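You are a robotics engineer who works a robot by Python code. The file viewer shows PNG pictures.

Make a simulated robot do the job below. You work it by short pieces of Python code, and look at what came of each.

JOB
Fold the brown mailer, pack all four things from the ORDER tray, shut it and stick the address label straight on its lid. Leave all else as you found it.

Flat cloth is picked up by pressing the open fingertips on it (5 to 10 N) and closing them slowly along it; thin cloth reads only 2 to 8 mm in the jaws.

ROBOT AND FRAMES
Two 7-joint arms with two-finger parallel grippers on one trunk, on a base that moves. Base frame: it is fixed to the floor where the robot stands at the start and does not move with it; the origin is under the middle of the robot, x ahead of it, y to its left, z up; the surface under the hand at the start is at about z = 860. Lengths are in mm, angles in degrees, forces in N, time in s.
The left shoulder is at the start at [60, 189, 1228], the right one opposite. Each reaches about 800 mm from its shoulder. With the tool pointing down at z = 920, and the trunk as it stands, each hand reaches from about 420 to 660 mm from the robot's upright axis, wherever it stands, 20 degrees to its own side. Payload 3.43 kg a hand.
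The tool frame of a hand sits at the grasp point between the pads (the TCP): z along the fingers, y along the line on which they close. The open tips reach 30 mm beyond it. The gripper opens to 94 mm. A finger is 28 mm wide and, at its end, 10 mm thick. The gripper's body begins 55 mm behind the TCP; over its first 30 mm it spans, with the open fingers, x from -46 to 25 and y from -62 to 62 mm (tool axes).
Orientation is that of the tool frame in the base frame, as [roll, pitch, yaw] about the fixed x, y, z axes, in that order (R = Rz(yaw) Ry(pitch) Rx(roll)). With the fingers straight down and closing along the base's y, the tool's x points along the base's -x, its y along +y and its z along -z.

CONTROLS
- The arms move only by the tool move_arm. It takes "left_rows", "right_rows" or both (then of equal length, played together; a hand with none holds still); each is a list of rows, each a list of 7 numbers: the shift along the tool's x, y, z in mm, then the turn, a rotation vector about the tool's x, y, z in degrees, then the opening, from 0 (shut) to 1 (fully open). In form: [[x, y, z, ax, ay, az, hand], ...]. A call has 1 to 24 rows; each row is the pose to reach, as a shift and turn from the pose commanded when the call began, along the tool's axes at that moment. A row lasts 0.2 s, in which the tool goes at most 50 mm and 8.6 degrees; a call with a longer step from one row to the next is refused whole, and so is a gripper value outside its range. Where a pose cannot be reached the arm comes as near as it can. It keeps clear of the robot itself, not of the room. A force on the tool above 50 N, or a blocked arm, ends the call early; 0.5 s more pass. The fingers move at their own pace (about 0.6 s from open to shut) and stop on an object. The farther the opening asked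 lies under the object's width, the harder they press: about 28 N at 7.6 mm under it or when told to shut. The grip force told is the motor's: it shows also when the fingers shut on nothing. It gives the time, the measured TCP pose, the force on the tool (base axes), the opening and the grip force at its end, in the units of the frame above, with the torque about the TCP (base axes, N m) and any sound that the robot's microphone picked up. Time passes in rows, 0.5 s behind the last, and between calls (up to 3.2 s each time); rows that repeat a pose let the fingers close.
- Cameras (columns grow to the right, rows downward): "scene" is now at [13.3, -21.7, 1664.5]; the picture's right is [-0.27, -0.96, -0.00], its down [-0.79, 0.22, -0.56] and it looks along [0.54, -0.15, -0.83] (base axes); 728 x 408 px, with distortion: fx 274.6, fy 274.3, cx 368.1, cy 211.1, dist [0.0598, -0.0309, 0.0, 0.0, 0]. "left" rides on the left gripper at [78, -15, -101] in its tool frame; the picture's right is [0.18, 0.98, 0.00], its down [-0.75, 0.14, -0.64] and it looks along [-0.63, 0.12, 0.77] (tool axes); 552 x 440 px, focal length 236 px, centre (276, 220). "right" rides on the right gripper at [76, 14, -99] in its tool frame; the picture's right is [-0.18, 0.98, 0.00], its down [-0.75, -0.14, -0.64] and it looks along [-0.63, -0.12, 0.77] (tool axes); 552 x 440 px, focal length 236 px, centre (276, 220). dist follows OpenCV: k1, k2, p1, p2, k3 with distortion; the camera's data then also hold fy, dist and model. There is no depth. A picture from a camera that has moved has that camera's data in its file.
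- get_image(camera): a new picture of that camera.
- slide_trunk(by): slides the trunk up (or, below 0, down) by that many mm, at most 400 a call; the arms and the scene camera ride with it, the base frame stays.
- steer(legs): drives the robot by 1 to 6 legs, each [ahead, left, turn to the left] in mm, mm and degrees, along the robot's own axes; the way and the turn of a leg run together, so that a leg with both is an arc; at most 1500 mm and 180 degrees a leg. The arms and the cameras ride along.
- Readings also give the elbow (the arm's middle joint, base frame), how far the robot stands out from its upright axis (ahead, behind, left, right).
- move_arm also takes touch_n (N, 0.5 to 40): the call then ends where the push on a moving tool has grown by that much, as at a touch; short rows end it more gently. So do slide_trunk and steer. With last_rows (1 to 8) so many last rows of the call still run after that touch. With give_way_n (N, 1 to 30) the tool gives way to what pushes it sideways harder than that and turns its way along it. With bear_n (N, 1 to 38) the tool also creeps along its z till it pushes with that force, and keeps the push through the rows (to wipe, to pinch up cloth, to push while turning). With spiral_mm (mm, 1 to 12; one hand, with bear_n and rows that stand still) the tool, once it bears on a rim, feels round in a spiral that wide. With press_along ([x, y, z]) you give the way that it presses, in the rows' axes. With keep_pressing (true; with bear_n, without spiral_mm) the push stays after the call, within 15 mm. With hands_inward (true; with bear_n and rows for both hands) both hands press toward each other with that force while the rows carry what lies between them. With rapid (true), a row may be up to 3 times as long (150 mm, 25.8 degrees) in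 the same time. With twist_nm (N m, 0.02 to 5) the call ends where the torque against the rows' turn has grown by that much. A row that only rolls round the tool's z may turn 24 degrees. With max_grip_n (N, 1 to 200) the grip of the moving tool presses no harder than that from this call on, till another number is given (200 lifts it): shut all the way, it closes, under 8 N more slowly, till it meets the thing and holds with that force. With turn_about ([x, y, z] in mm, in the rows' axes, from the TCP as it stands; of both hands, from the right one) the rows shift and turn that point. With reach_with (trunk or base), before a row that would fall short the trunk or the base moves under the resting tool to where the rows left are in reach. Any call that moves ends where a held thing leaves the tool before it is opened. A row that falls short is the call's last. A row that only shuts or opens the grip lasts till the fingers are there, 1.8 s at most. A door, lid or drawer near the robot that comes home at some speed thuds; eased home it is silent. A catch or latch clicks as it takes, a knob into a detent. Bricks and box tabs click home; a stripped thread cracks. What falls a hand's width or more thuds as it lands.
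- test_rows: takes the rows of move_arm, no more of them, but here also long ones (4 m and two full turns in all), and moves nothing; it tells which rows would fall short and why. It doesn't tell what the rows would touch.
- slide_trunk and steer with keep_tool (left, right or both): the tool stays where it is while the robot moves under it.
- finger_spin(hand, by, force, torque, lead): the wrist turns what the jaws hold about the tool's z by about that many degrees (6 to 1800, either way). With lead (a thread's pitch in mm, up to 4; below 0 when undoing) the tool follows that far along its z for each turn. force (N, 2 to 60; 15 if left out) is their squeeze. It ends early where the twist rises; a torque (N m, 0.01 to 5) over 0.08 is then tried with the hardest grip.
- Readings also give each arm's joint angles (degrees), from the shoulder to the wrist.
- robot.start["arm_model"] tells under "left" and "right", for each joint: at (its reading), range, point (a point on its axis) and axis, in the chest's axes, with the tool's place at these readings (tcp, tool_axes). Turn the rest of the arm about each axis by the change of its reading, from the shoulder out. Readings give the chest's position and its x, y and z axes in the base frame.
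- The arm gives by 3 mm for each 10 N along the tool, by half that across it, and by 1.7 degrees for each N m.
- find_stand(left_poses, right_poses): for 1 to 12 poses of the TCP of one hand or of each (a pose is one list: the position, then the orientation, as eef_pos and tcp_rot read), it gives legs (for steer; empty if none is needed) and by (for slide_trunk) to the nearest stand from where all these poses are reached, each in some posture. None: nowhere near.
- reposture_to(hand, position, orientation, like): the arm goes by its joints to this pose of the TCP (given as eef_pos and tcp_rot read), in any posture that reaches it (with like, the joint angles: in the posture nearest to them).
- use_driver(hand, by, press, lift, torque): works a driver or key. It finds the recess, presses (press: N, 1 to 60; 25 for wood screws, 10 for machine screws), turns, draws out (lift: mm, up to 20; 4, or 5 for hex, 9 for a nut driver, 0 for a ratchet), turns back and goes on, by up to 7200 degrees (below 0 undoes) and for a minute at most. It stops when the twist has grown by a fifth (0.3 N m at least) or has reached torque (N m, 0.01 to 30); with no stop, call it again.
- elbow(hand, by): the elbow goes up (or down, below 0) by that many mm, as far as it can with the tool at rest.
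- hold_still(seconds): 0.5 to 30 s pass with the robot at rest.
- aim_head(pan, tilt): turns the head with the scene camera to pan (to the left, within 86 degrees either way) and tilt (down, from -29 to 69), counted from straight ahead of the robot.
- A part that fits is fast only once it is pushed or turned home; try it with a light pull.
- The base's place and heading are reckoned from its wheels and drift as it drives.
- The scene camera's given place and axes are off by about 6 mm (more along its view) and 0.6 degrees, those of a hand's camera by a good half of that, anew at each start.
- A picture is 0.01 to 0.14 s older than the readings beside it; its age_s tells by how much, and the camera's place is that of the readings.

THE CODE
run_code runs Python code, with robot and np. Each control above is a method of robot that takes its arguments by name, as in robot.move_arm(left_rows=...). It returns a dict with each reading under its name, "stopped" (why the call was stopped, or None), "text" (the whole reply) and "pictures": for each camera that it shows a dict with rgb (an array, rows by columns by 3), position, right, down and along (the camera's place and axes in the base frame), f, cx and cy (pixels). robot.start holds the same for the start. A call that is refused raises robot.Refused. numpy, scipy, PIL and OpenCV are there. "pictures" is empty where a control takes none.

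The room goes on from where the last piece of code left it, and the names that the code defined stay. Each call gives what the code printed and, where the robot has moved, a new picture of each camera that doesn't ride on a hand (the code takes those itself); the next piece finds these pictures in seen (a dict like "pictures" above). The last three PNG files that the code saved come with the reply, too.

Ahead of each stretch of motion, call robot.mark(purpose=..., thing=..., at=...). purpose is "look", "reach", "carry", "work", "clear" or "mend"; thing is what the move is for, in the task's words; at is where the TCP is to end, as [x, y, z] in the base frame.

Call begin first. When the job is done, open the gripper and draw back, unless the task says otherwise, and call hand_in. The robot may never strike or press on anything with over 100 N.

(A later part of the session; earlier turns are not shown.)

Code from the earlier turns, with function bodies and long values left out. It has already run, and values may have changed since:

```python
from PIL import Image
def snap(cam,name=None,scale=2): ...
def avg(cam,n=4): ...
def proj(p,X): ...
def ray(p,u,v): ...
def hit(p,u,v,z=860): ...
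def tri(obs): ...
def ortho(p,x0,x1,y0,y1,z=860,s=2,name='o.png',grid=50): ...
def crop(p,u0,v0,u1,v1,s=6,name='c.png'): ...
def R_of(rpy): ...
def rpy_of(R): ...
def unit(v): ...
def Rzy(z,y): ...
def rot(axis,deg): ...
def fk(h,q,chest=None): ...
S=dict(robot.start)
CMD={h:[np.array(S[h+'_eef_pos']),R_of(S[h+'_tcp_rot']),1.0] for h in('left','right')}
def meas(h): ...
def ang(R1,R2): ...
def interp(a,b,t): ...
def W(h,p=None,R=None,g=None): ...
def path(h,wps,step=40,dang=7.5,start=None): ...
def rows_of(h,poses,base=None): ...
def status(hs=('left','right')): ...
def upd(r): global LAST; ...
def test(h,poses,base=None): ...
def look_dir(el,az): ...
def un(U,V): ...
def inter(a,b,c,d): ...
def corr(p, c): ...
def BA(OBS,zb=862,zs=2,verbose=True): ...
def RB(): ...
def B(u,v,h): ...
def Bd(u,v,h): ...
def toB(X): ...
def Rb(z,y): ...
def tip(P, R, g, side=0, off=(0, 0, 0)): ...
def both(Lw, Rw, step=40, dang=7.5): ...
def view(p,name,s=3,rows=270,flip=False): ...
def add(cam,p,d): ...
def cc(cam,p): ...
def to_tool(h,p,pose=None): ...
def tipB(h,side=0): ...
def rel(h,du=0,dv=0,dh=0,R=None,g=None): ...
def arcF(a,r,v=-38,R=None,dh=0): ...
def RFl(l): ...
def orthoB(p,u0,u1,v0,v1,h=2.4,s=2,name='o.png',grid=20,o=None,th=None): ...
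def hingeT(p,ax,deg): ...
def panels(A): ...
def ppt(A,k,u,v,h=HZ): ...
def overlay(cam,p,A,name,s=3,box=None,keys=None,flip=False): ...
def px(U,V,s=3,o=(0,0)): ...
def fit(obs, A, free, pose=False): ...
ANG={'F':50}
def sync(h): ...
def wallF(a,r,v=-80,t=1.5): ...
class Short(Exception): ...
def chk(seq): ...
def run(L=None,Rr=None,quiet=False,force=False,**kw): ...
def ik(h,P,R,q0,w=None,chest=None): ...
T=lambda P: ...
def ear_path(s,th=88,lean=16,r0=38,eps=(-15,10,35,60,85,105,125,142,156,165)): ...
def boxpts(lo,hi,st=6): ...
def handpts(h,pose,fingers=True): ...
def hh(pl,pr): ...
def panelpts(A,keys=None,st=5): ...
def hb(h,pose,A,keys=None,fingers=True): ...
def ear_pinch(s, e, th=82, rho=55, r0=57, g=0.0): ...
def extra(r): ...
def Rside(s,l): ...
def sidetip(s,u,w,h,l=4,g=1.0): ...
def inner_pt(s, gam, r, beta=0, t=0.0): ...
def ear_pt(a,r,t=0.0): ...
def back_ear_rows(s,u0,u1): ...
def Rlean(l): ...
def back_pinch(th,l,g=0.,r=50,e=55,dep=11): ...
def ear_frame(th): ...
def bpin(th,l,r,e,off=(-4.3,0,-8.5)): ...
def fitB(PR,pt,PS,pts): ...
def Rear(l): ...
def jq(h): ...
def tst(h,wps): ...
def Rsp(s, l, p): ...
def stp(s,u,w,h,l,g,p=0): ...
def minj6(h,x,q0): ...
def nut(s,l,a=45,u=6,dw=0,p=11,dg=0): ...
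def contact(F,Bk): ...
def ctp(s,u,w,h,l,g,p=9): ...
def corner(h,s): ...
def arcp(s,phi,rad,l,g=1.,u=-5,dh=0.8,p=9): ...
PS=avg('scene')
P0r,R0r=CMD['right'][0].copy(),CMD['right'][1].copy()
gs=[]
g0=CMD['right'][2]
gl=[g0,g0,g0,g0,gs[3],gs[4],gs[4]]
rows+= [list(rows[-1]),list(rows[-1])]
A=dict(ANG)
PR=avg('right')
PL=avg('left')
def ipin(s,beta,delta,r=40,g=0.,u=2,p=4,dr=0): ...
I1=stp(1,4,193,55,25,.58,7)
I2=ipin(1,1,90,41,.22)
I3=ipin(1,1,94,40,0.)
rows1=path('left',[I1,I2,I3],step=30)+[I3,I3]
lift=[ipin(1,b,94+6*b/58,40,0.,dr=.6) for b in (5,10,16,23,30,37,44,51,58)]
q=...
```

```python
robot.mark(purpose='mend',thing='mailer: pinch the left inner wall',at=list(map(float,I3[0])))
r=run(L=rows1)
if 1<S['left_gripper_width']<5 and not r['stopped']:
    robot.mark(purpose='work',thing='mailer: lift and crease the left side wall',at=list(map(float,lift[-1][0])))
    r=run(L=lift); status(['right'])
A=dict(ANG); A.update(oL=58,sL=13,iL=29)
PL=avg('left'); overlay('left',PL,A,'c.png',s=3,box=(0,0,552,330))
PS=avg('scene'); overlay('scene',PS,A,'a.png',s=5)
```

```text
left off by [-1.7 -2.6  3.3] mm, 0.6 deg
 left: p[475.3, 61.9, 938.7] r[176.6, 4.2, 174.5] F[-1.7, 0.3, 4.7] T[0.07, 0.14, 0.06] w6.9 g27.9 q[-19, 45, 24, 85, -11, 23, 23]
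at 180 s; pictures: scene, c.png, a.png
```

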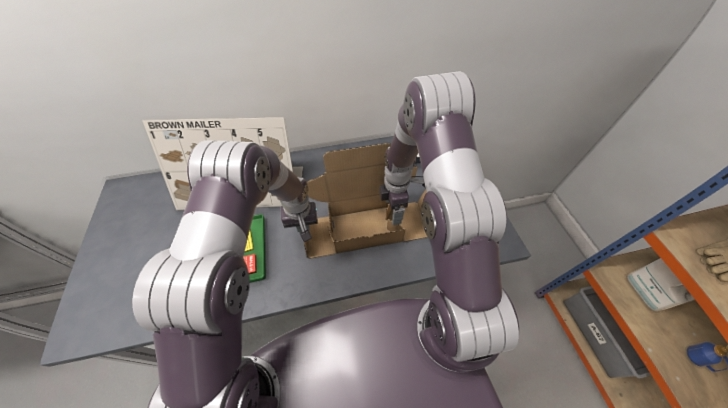

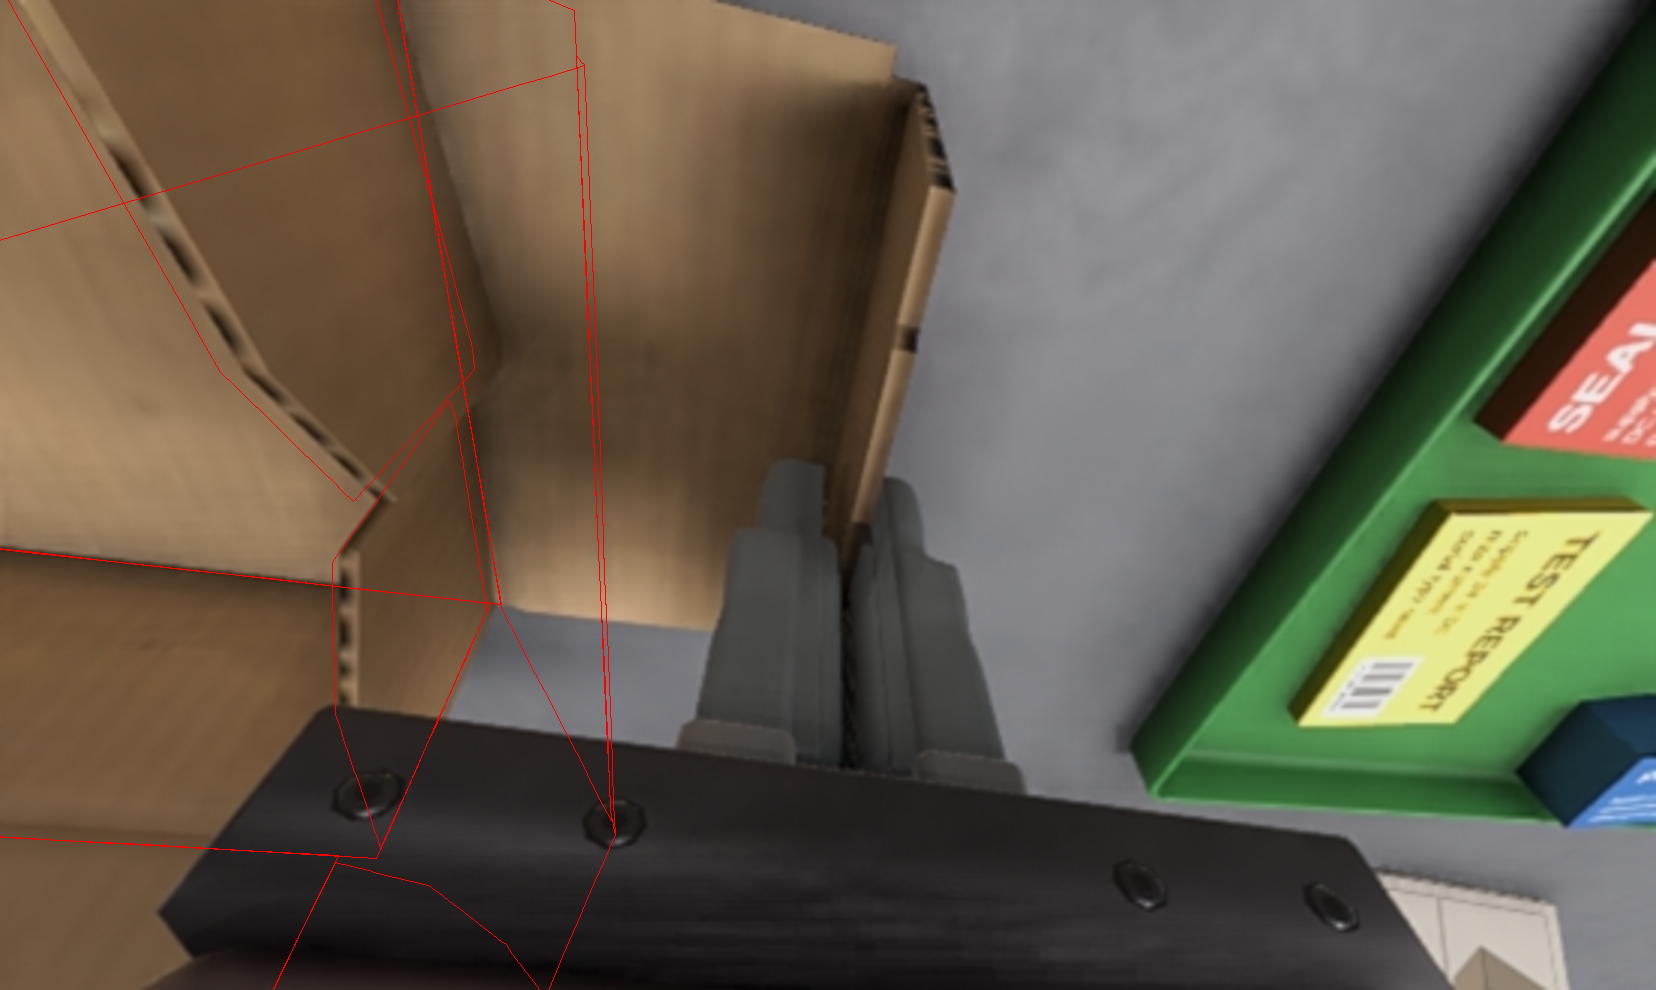

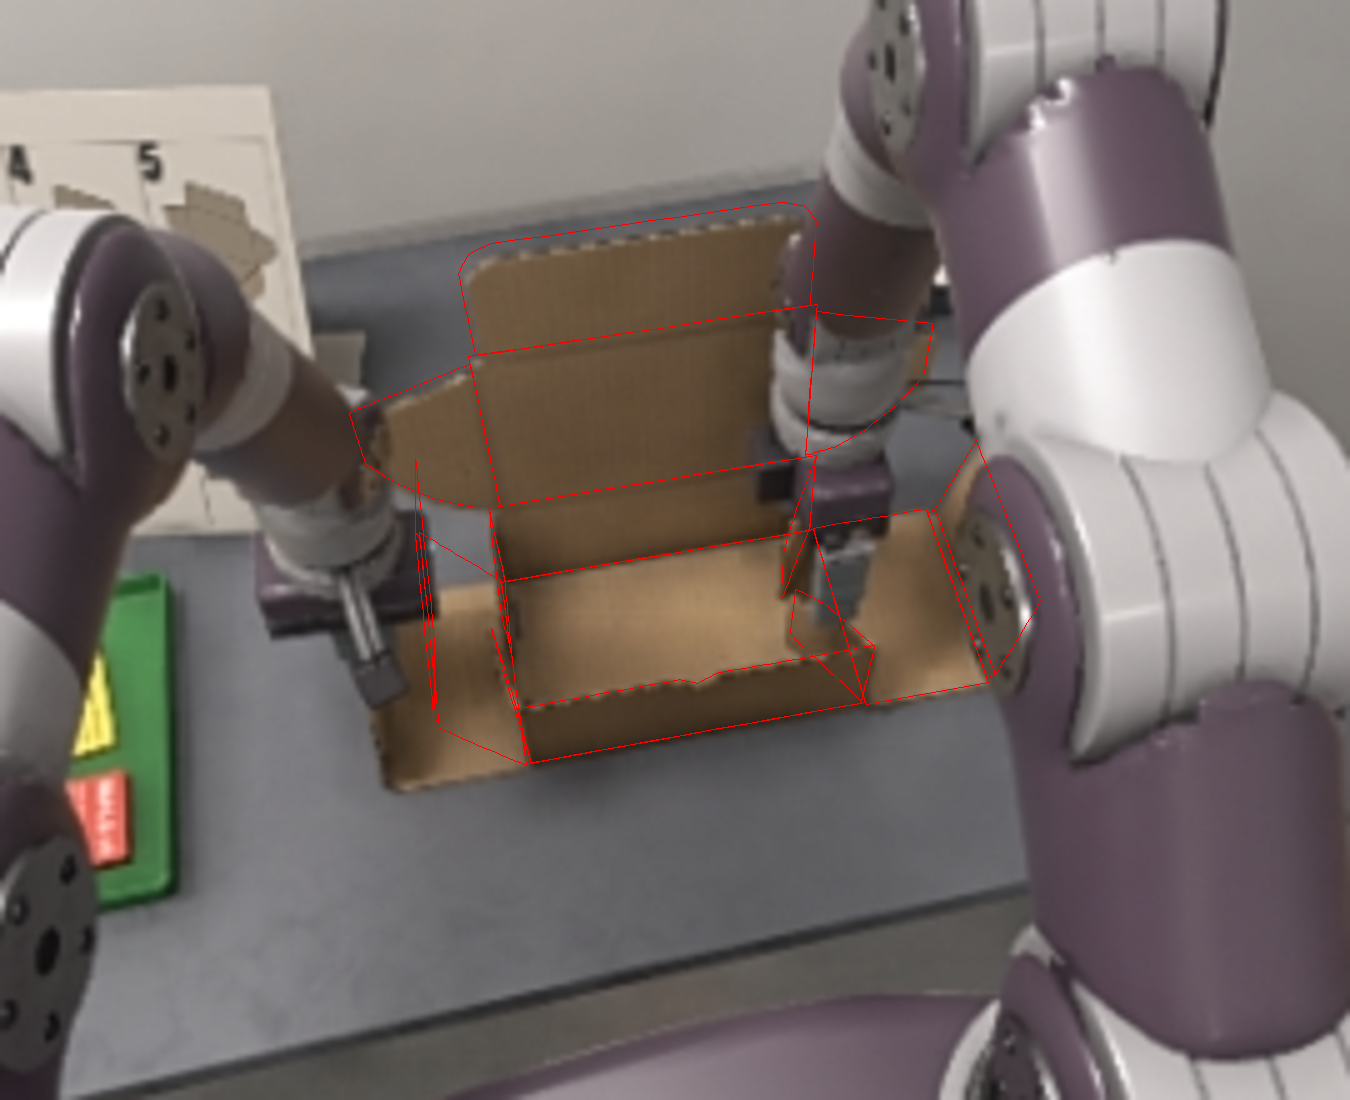

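```python
r=robot.get_image(camera='left'); print(r['text'][:900])
im=Image.fromarray(PL['rgb'][100:270,225:345]).resize((960,1360),Image.BICUBIC); im=im.point(lambda x:min(255,int(255*(x/180)**0.8))); im.save('b.png')
A=dict(ANG); A.update(oL=0,sL=25,iL=66)
obs=[('left',PL,'oL',(-72.5,196.3,2.4),px(896,45)),('left',PL,'iL',(-69,202.5,0),px(925,85)),('left',PL,'iL',(-65,283.2,0),px(955,190))]
A=fit(obs,A,['oL','sL','iL'])
overlay('left',PL,A,'c.png',s=3,box=(0,0,552,330))
```

```text
taken
{'oL': -1.6, 'sL': -5.9, 'iL': 101.6} pose [ 459.3 -131.7  860. ] -5.25 res [-3.3  1.7 -2.3 -0.8 -0.5  2.2]
at 180 s; pictures: b.png, c.png
```

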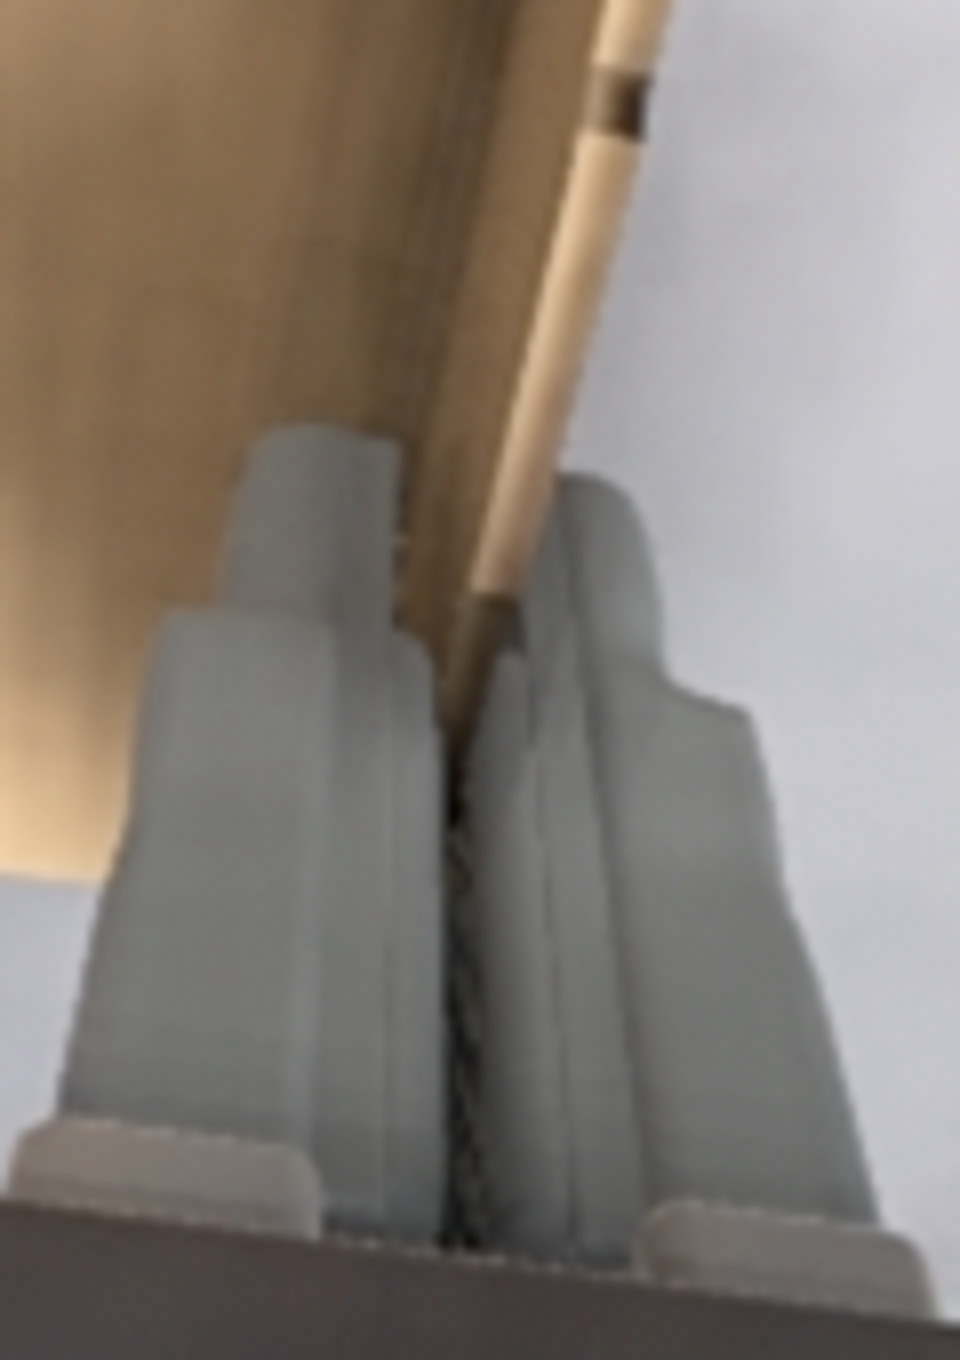

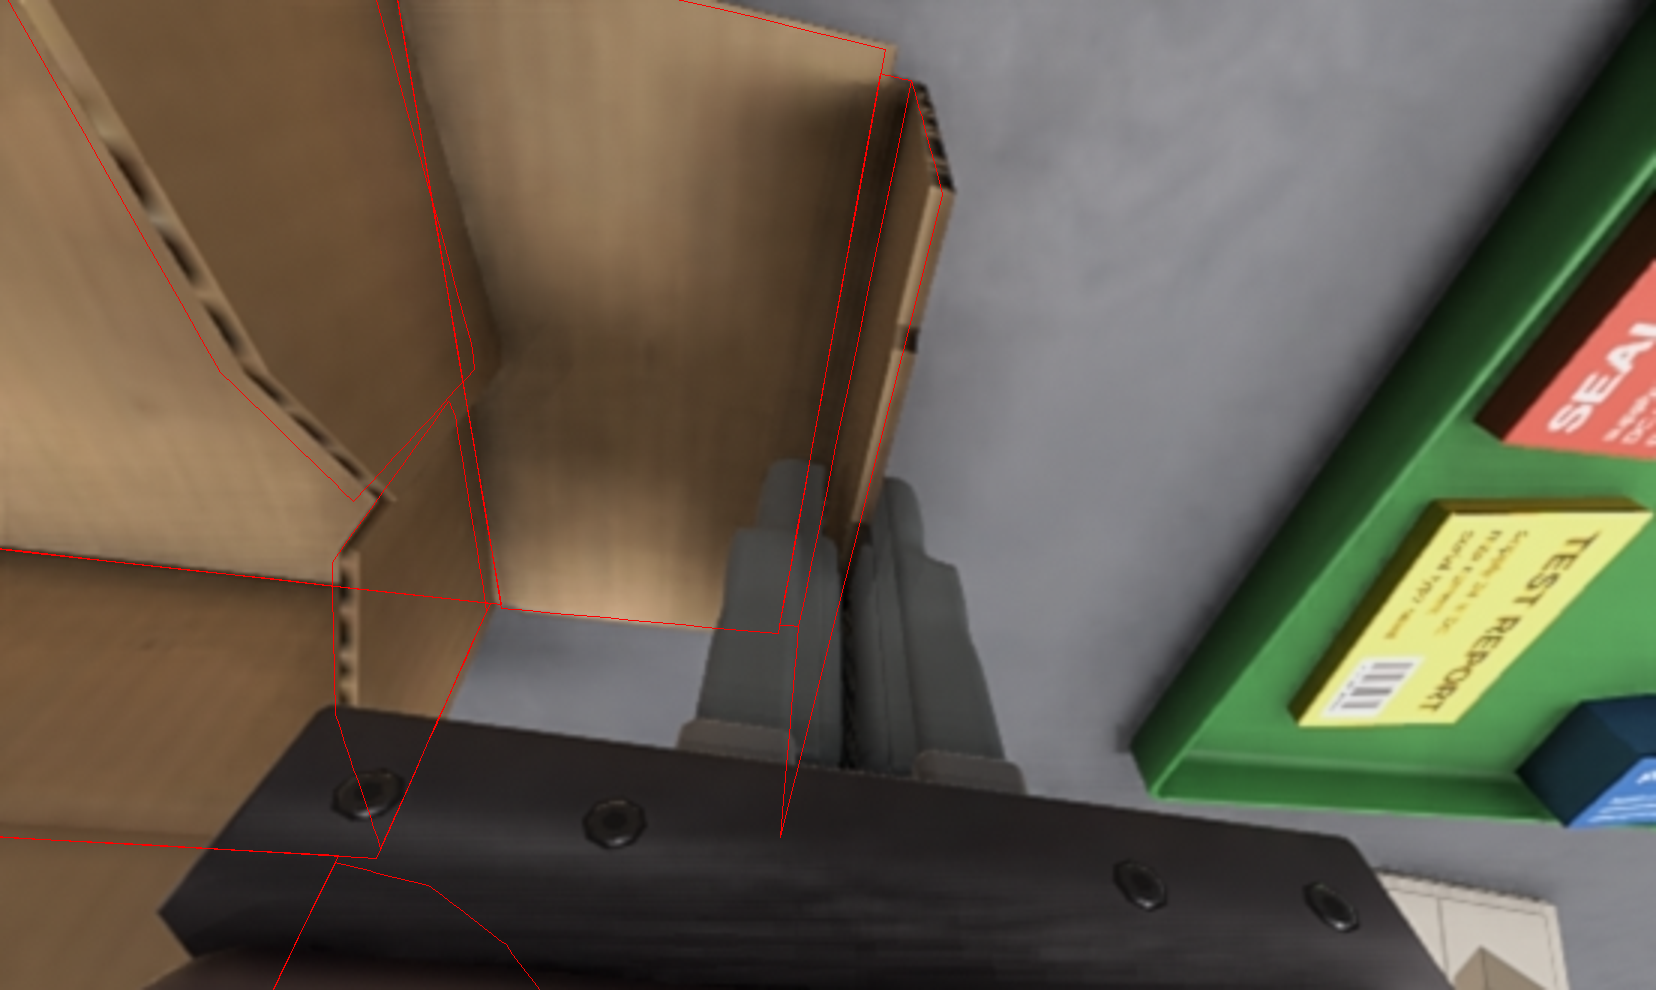

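```python
robot.mark(purpose='work',thing='mailer: lift and crease the left side wall',at=list(map(float,lift[-1][0])))
lift=[ipin(1,b,94+6*b/58,42.5,0.,dr=.3) for b in (4,9,15,22,30,37,44,51,58)]
r=run(L=lift); status(['right'])
A=dict(ANG); A.update(oL=58,sL=13,iL=29)
PL=avg('left'); overlay('left',PL,A,'c.png',s=3,box=(0,0,552,330))
PS=avg('scene'); overlay('scene',PS,A,'a.png',s=5)
```

```text
left: p[470.9, 15.5, 1010.9] r[170.6, 3.7, 174.3] F[-1.5, 2.1, 0.3] T[0.13, -0.18, -0.05] w6.9 g27.9 q[-28, 40, 20, 84, -16, 38, 35]
 right: p[450.7, -222.0, 970.4] r[179.4, -0.2, -95.5] F[-3.1, 0.0, 24.9] T[-0.05, -0.35, -0.01] w75.4 g0.0 q[5, 46, 6, 106, 0, 23, -89]
at 182 s; pictures: scene, c.png, a.png
```

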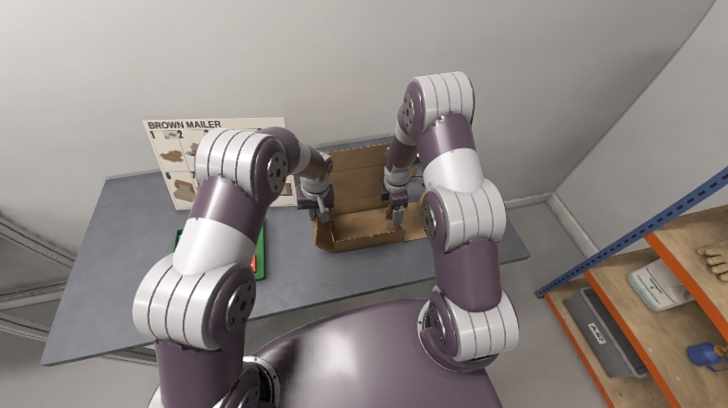

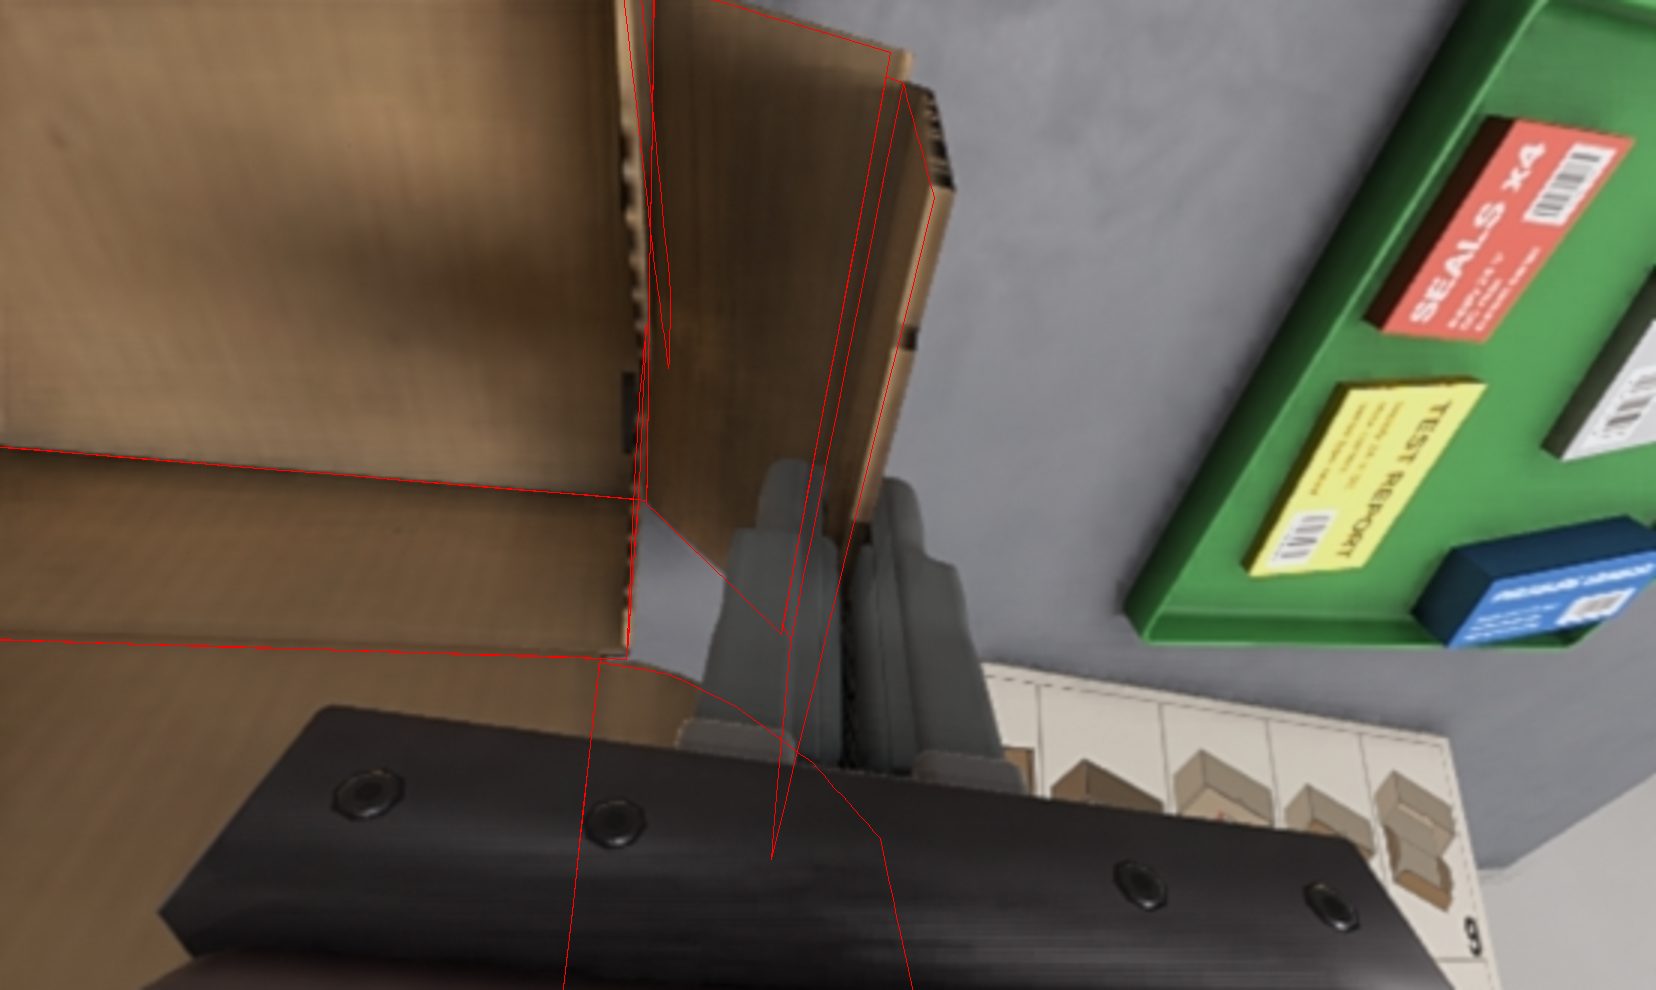

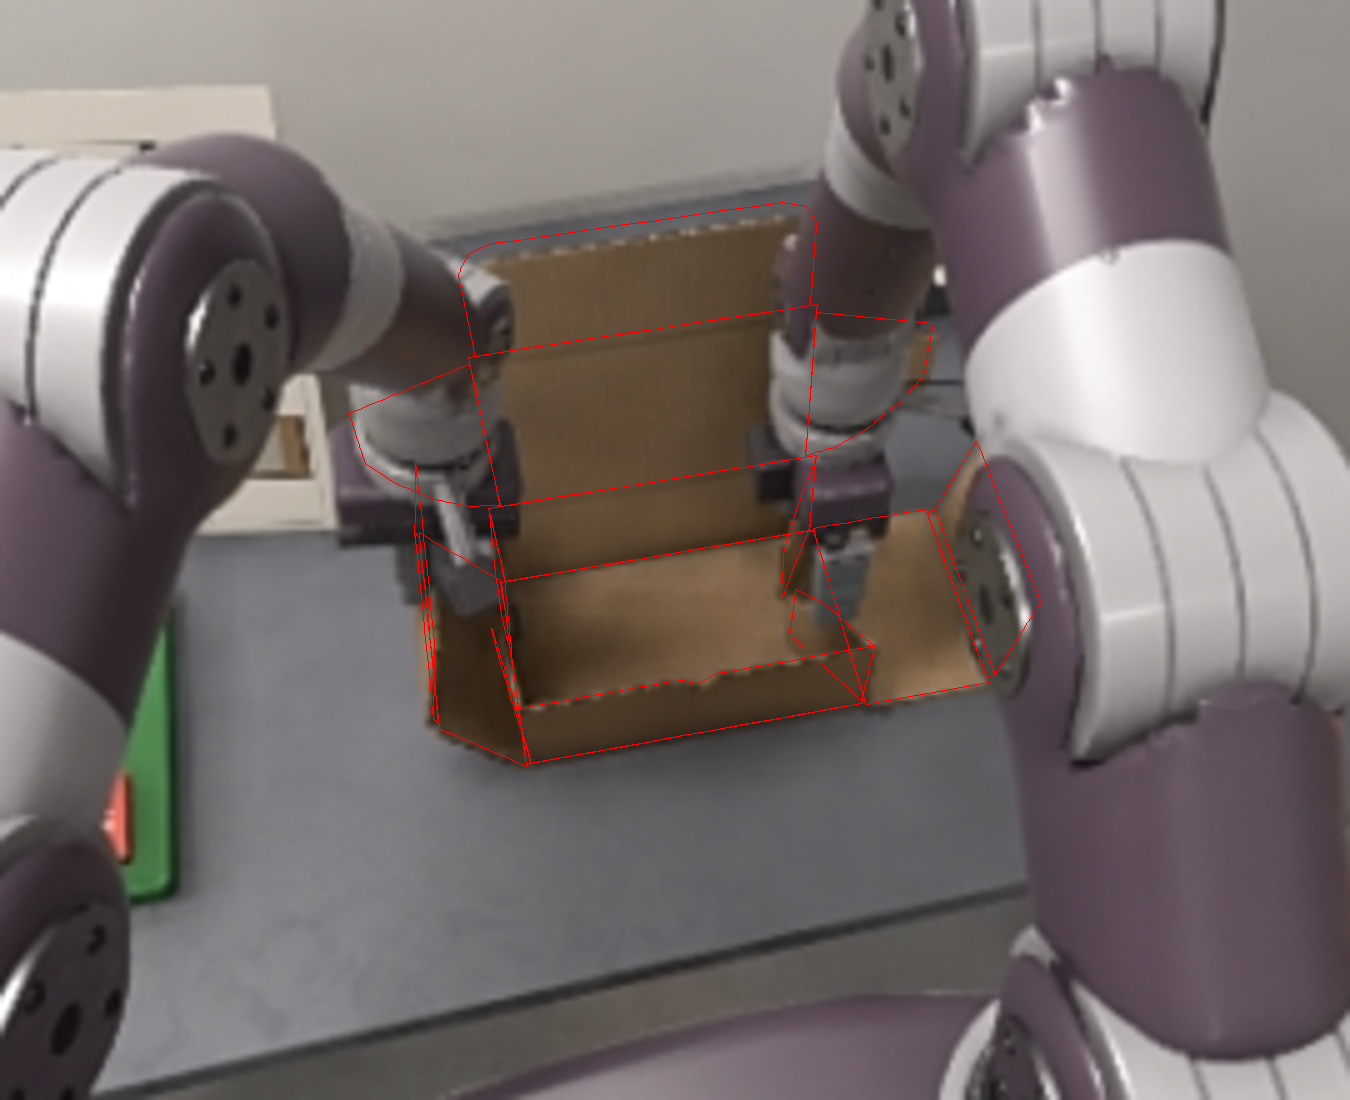

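```python
PLt=PL
D=[ipin(1,48,98,42.5),ipin(1,38,96,42.5),ipin(1,32,93,42.5,0.15)]
R2=stp(1,4,203,66,17,.62,7); R3=stp(1,4,211,38,36,1.,9)
rows=D+path('left',[R2,R3],step=30,start=D[-1])
print([round(float(hb('left',x,ANG,['lid','dL','B','eFL','eBL','F'])),1) for x in rows])
robot.mark(purpose='reach',thing='mailer: outer face of the left side wall',at=list(map(float,R3[0])))
r=run(L=rows); print(tipB('left',1),tipB('left',-1))
A=dict(ANG); A.update(oL=24,sL=25,iL=55)
PL=avg('left'); overlay('left',PL,A,'c.png',s=3,box=(0,0,552,330))
```

```text
[35.6, 35.3, 35.2, 36.0, 31.8, 23.4, 21.4, 22.5, 25.3]
 left: p[475.0, 57.0, 949.9] r[-143.0, 7.2, 179.8] F[0.1, 0.5, 0.3] T[-0.01, 0.03, -0.04] w93.8 g0.0 q[-1, 36, 46, 74, 70, 39, -64]
[  3.19139514 209.22494507  38.12729804] [  2.74015479 133.98092417  94.13242013]
at 185 s; pictures: scene, c.png
```

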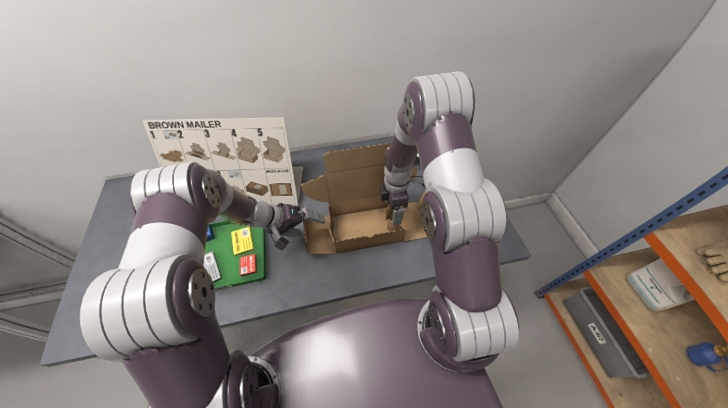

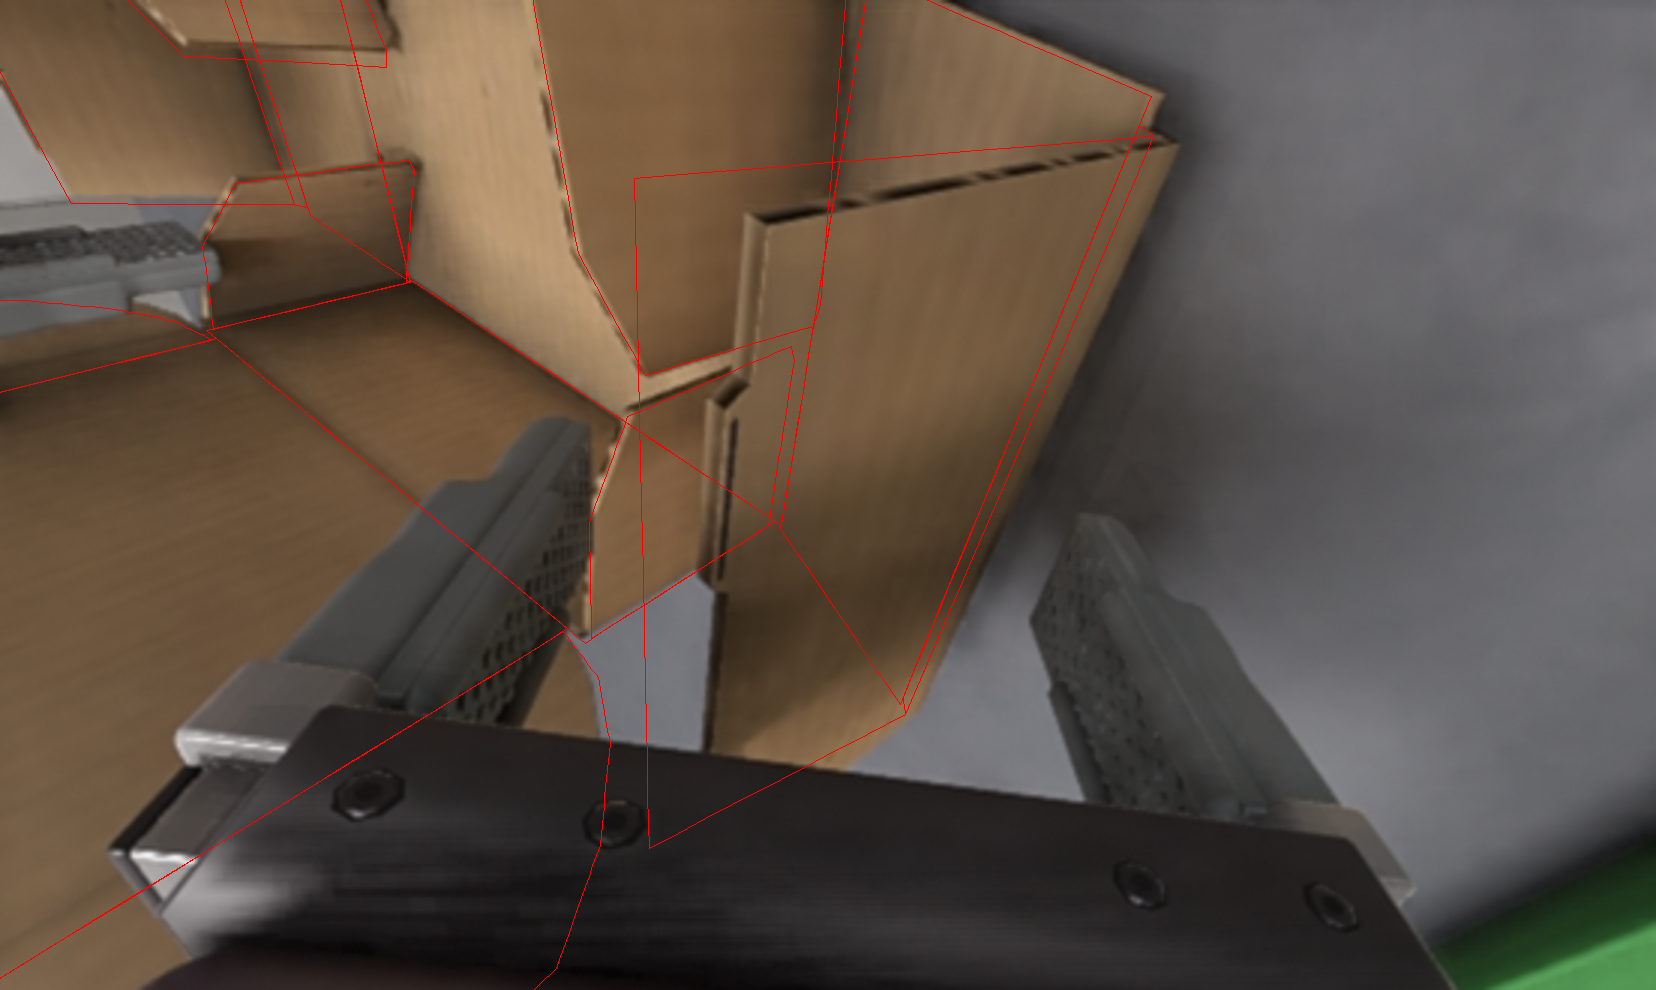

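```python
def wallp(s,beta,r,l,g=1.,u=-12,p=9,t=1.2):
    b=np.radians(beta); return ctp(s,u,112.5+r*np.cos(b)+t*np.sin(b),1.2+r*np.sin(b)-t*np.cos(b),l,g,p)
rows=[ctp(1,-11,203,27,41,1.),ctp(1,-12,190,23,46,1.),ctp(1,-12,180,25,47.5,1.)]
for b,rr in((33,67),(41,66),(49,65),(57,64),(65,62),(72,58),(79,53),(85,48),(89,44)): rows.append(wallp(1,b,rr,48.5,t=max(1.2,(42-b)*.33+1.2)))
print([round(float(hb('left',x,ANG,['lid','dL','B','eFL','eBL','F'],fingers=True)),1) for x in rows],round(hh(rows[-1],CMD['right'])))
robot.mark(purpose='work',thing='mailer: raise the left side wall',at=list(map(float,rows[-1][0])))
r=run(L=rows); print(corner('left',1),corner('left',-1)); status(['right'])
ANG.update(eFL=89,eBL=89); A=dict(ANG); A.update(oL=89,sL=25,iL=50)
PL=avg('left'); overlay('left',PL,A,'c.png',s=3,box=(0,0,552,330))
PS=avg('scene'); overlay('scene',PS,A,'a.png',s=5)
```

```text
[22.0, 19.3, 21.1, 31.2, 39.9, 37.6, 30.0, 21.5, 13.4, 5.6, 1.2, 1.0] 100
  left off by [ 0.2 11.3 11.9] mm, 2.7 deg
 left: p[467.4, -13.4, 973.4] r[-133.8, 6.4, -178.8] F[-0.6, 20.2, 29.3] T[2.09, 0.13, -0.34] w94.0 g1.7 q[-9, 35, 49, 72, 82, 45, -65]
[-11.7291419  128.45340939  57.49322298] [-11.93321936  62.95420667 124.91586602]
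 right: p[449.1, -219.5, 968.7] r[179.1, -0.3, -95.6] F[-0.2, 1.5, 24.6] T[-0.03, -0.06, -0.03] w75.5 g0.1 q[5, 47, 6, 105, 0, 23, -89]
at 188 s; pictures: scene, c.png, a.png
```

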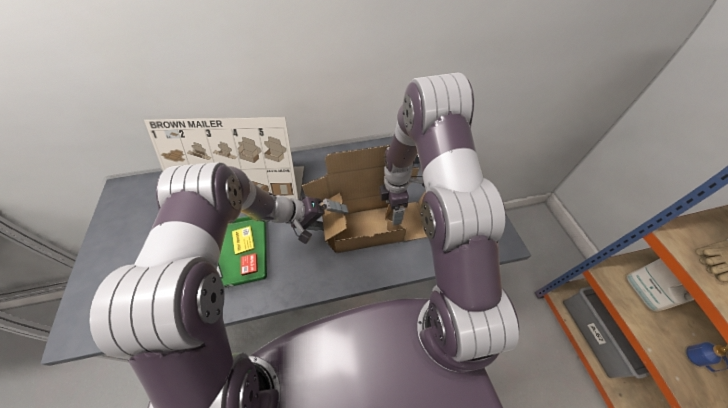

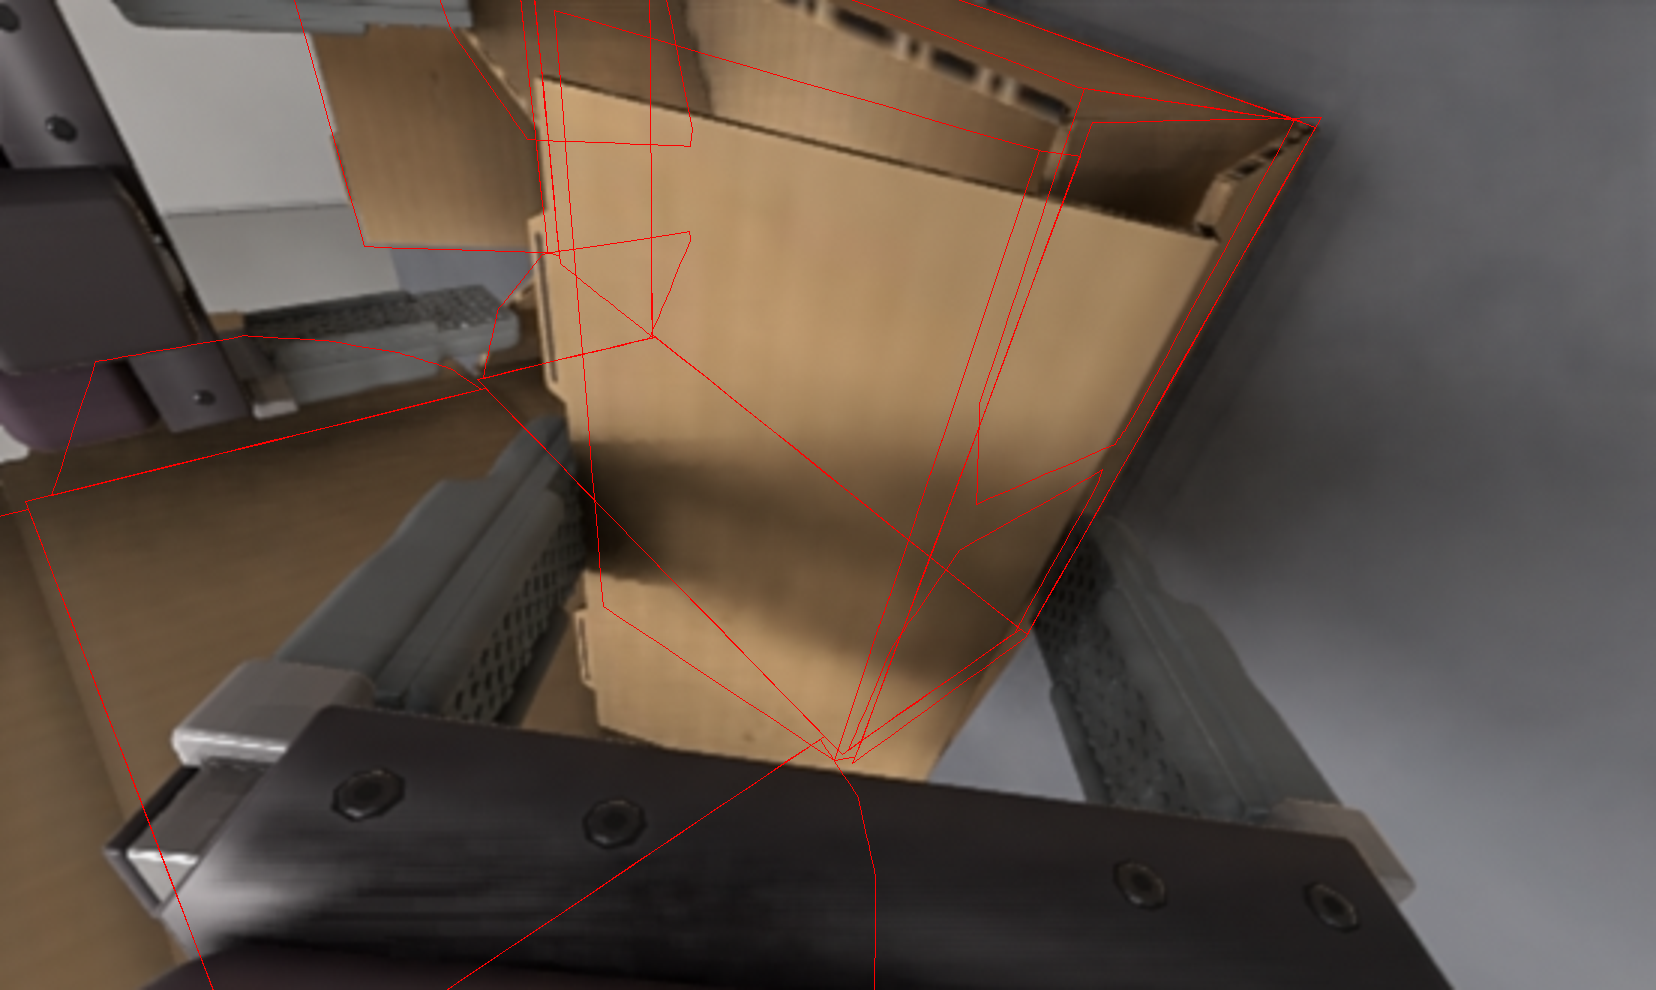

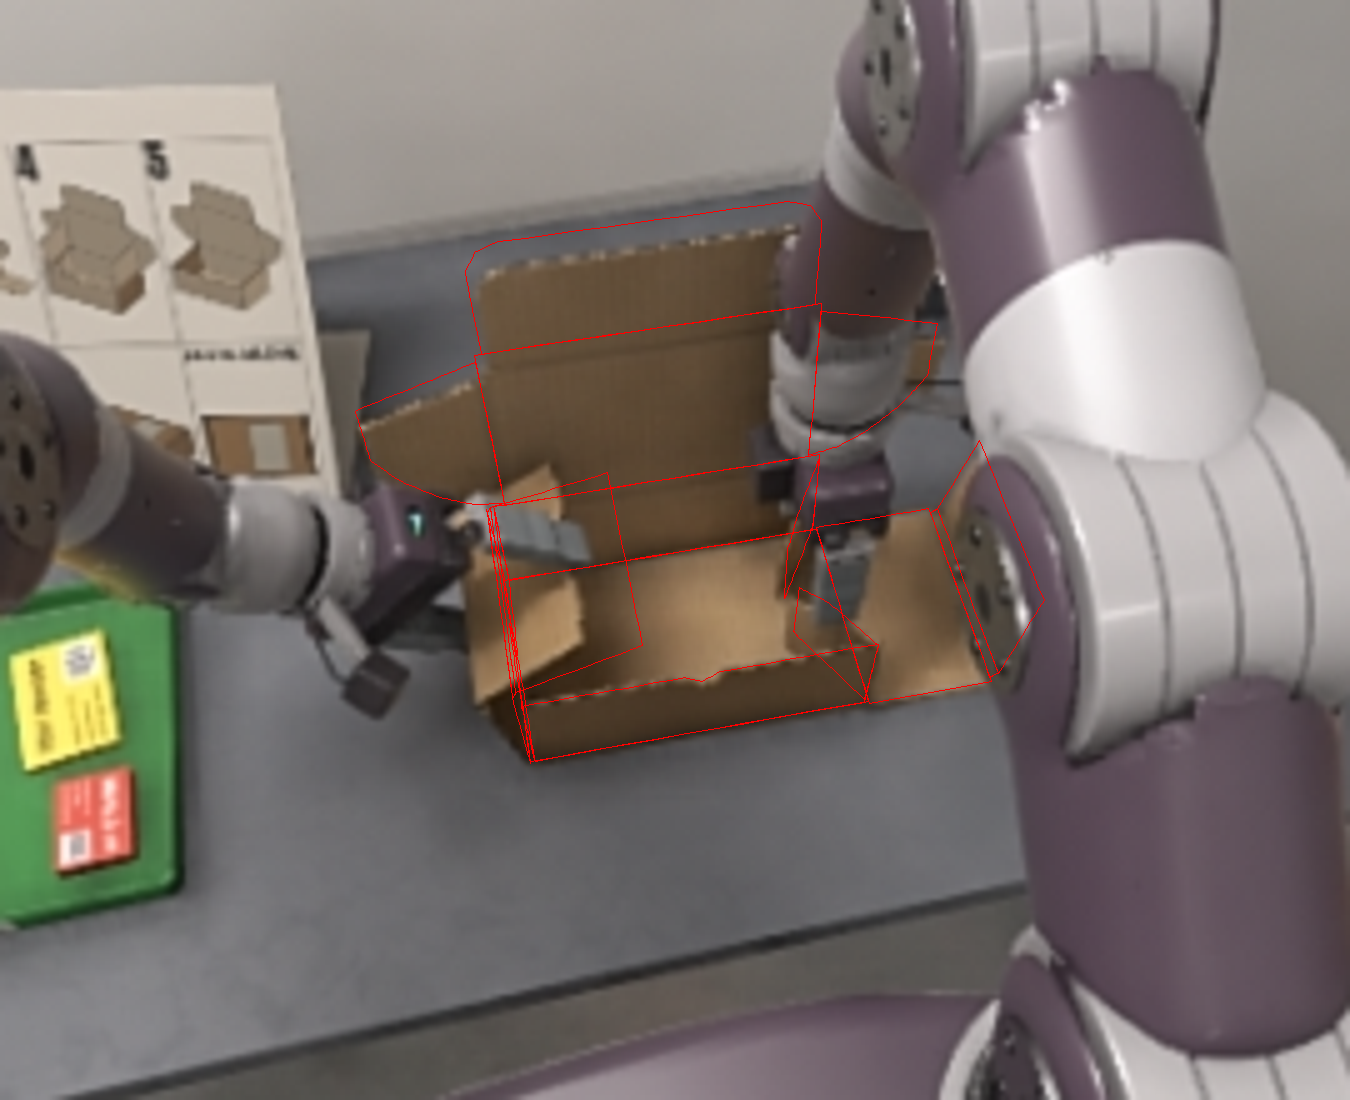

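```python
rows=[wallp(1,79,58,48.5),wallp(1,77,68,48.5),wallp(1,79,71,48.5),wallp(1,84,71,48.5),wallp(1,88,69,48.5)]
robot.mark(purpose='mend',thing='mailer: free the left inner wall from the fingertip and stand the side wall up',at=list(map(float,rows[-1][0])))
r=run(L=rows); print(corner('left',1),corner('left',-1)); status(['right'])
A=dict(ANG); A.update(oL=88,sL=25,iL=50)
PL=avg('left'); overlay('left',PL,A,'c.png',s=3,box=(0,0,552,330))
PR=avg('right'); overlay('right',PR,A,'b.png',s=3,box=(0,0,552,330))
PS=avg('scene'); overlay('scene',PS,A,'a.png',s=5)
```

```text
left off by [-1.7  4.5 -1.3] mm, 1.8 deg
 left: p[465.1, -18.4, 985.1] r[-133.0, 5.9, -178.8] F[-0.1, 12.6, -0.2] T[1.33, -0.07, -0.15] w94.4 g1.6 q[-9, 34, 46, 77, 82, 46, -65]
[-13.94581811 122.58823925  68.97229726] [-13.76346021  57.81788772 137.64637031]
 right: p[450.1, -222.1, 969.8] r[179.4, -0.7, -95.6] F[-2.5, -7.5, 26.0] T[-0.35, -0.38, -0.06] w76.6 g0.2 q[5, 46, 7, 105, -2, 22, -88]
at 189 s; pictures: scene, c.png, b.png, a.png
```

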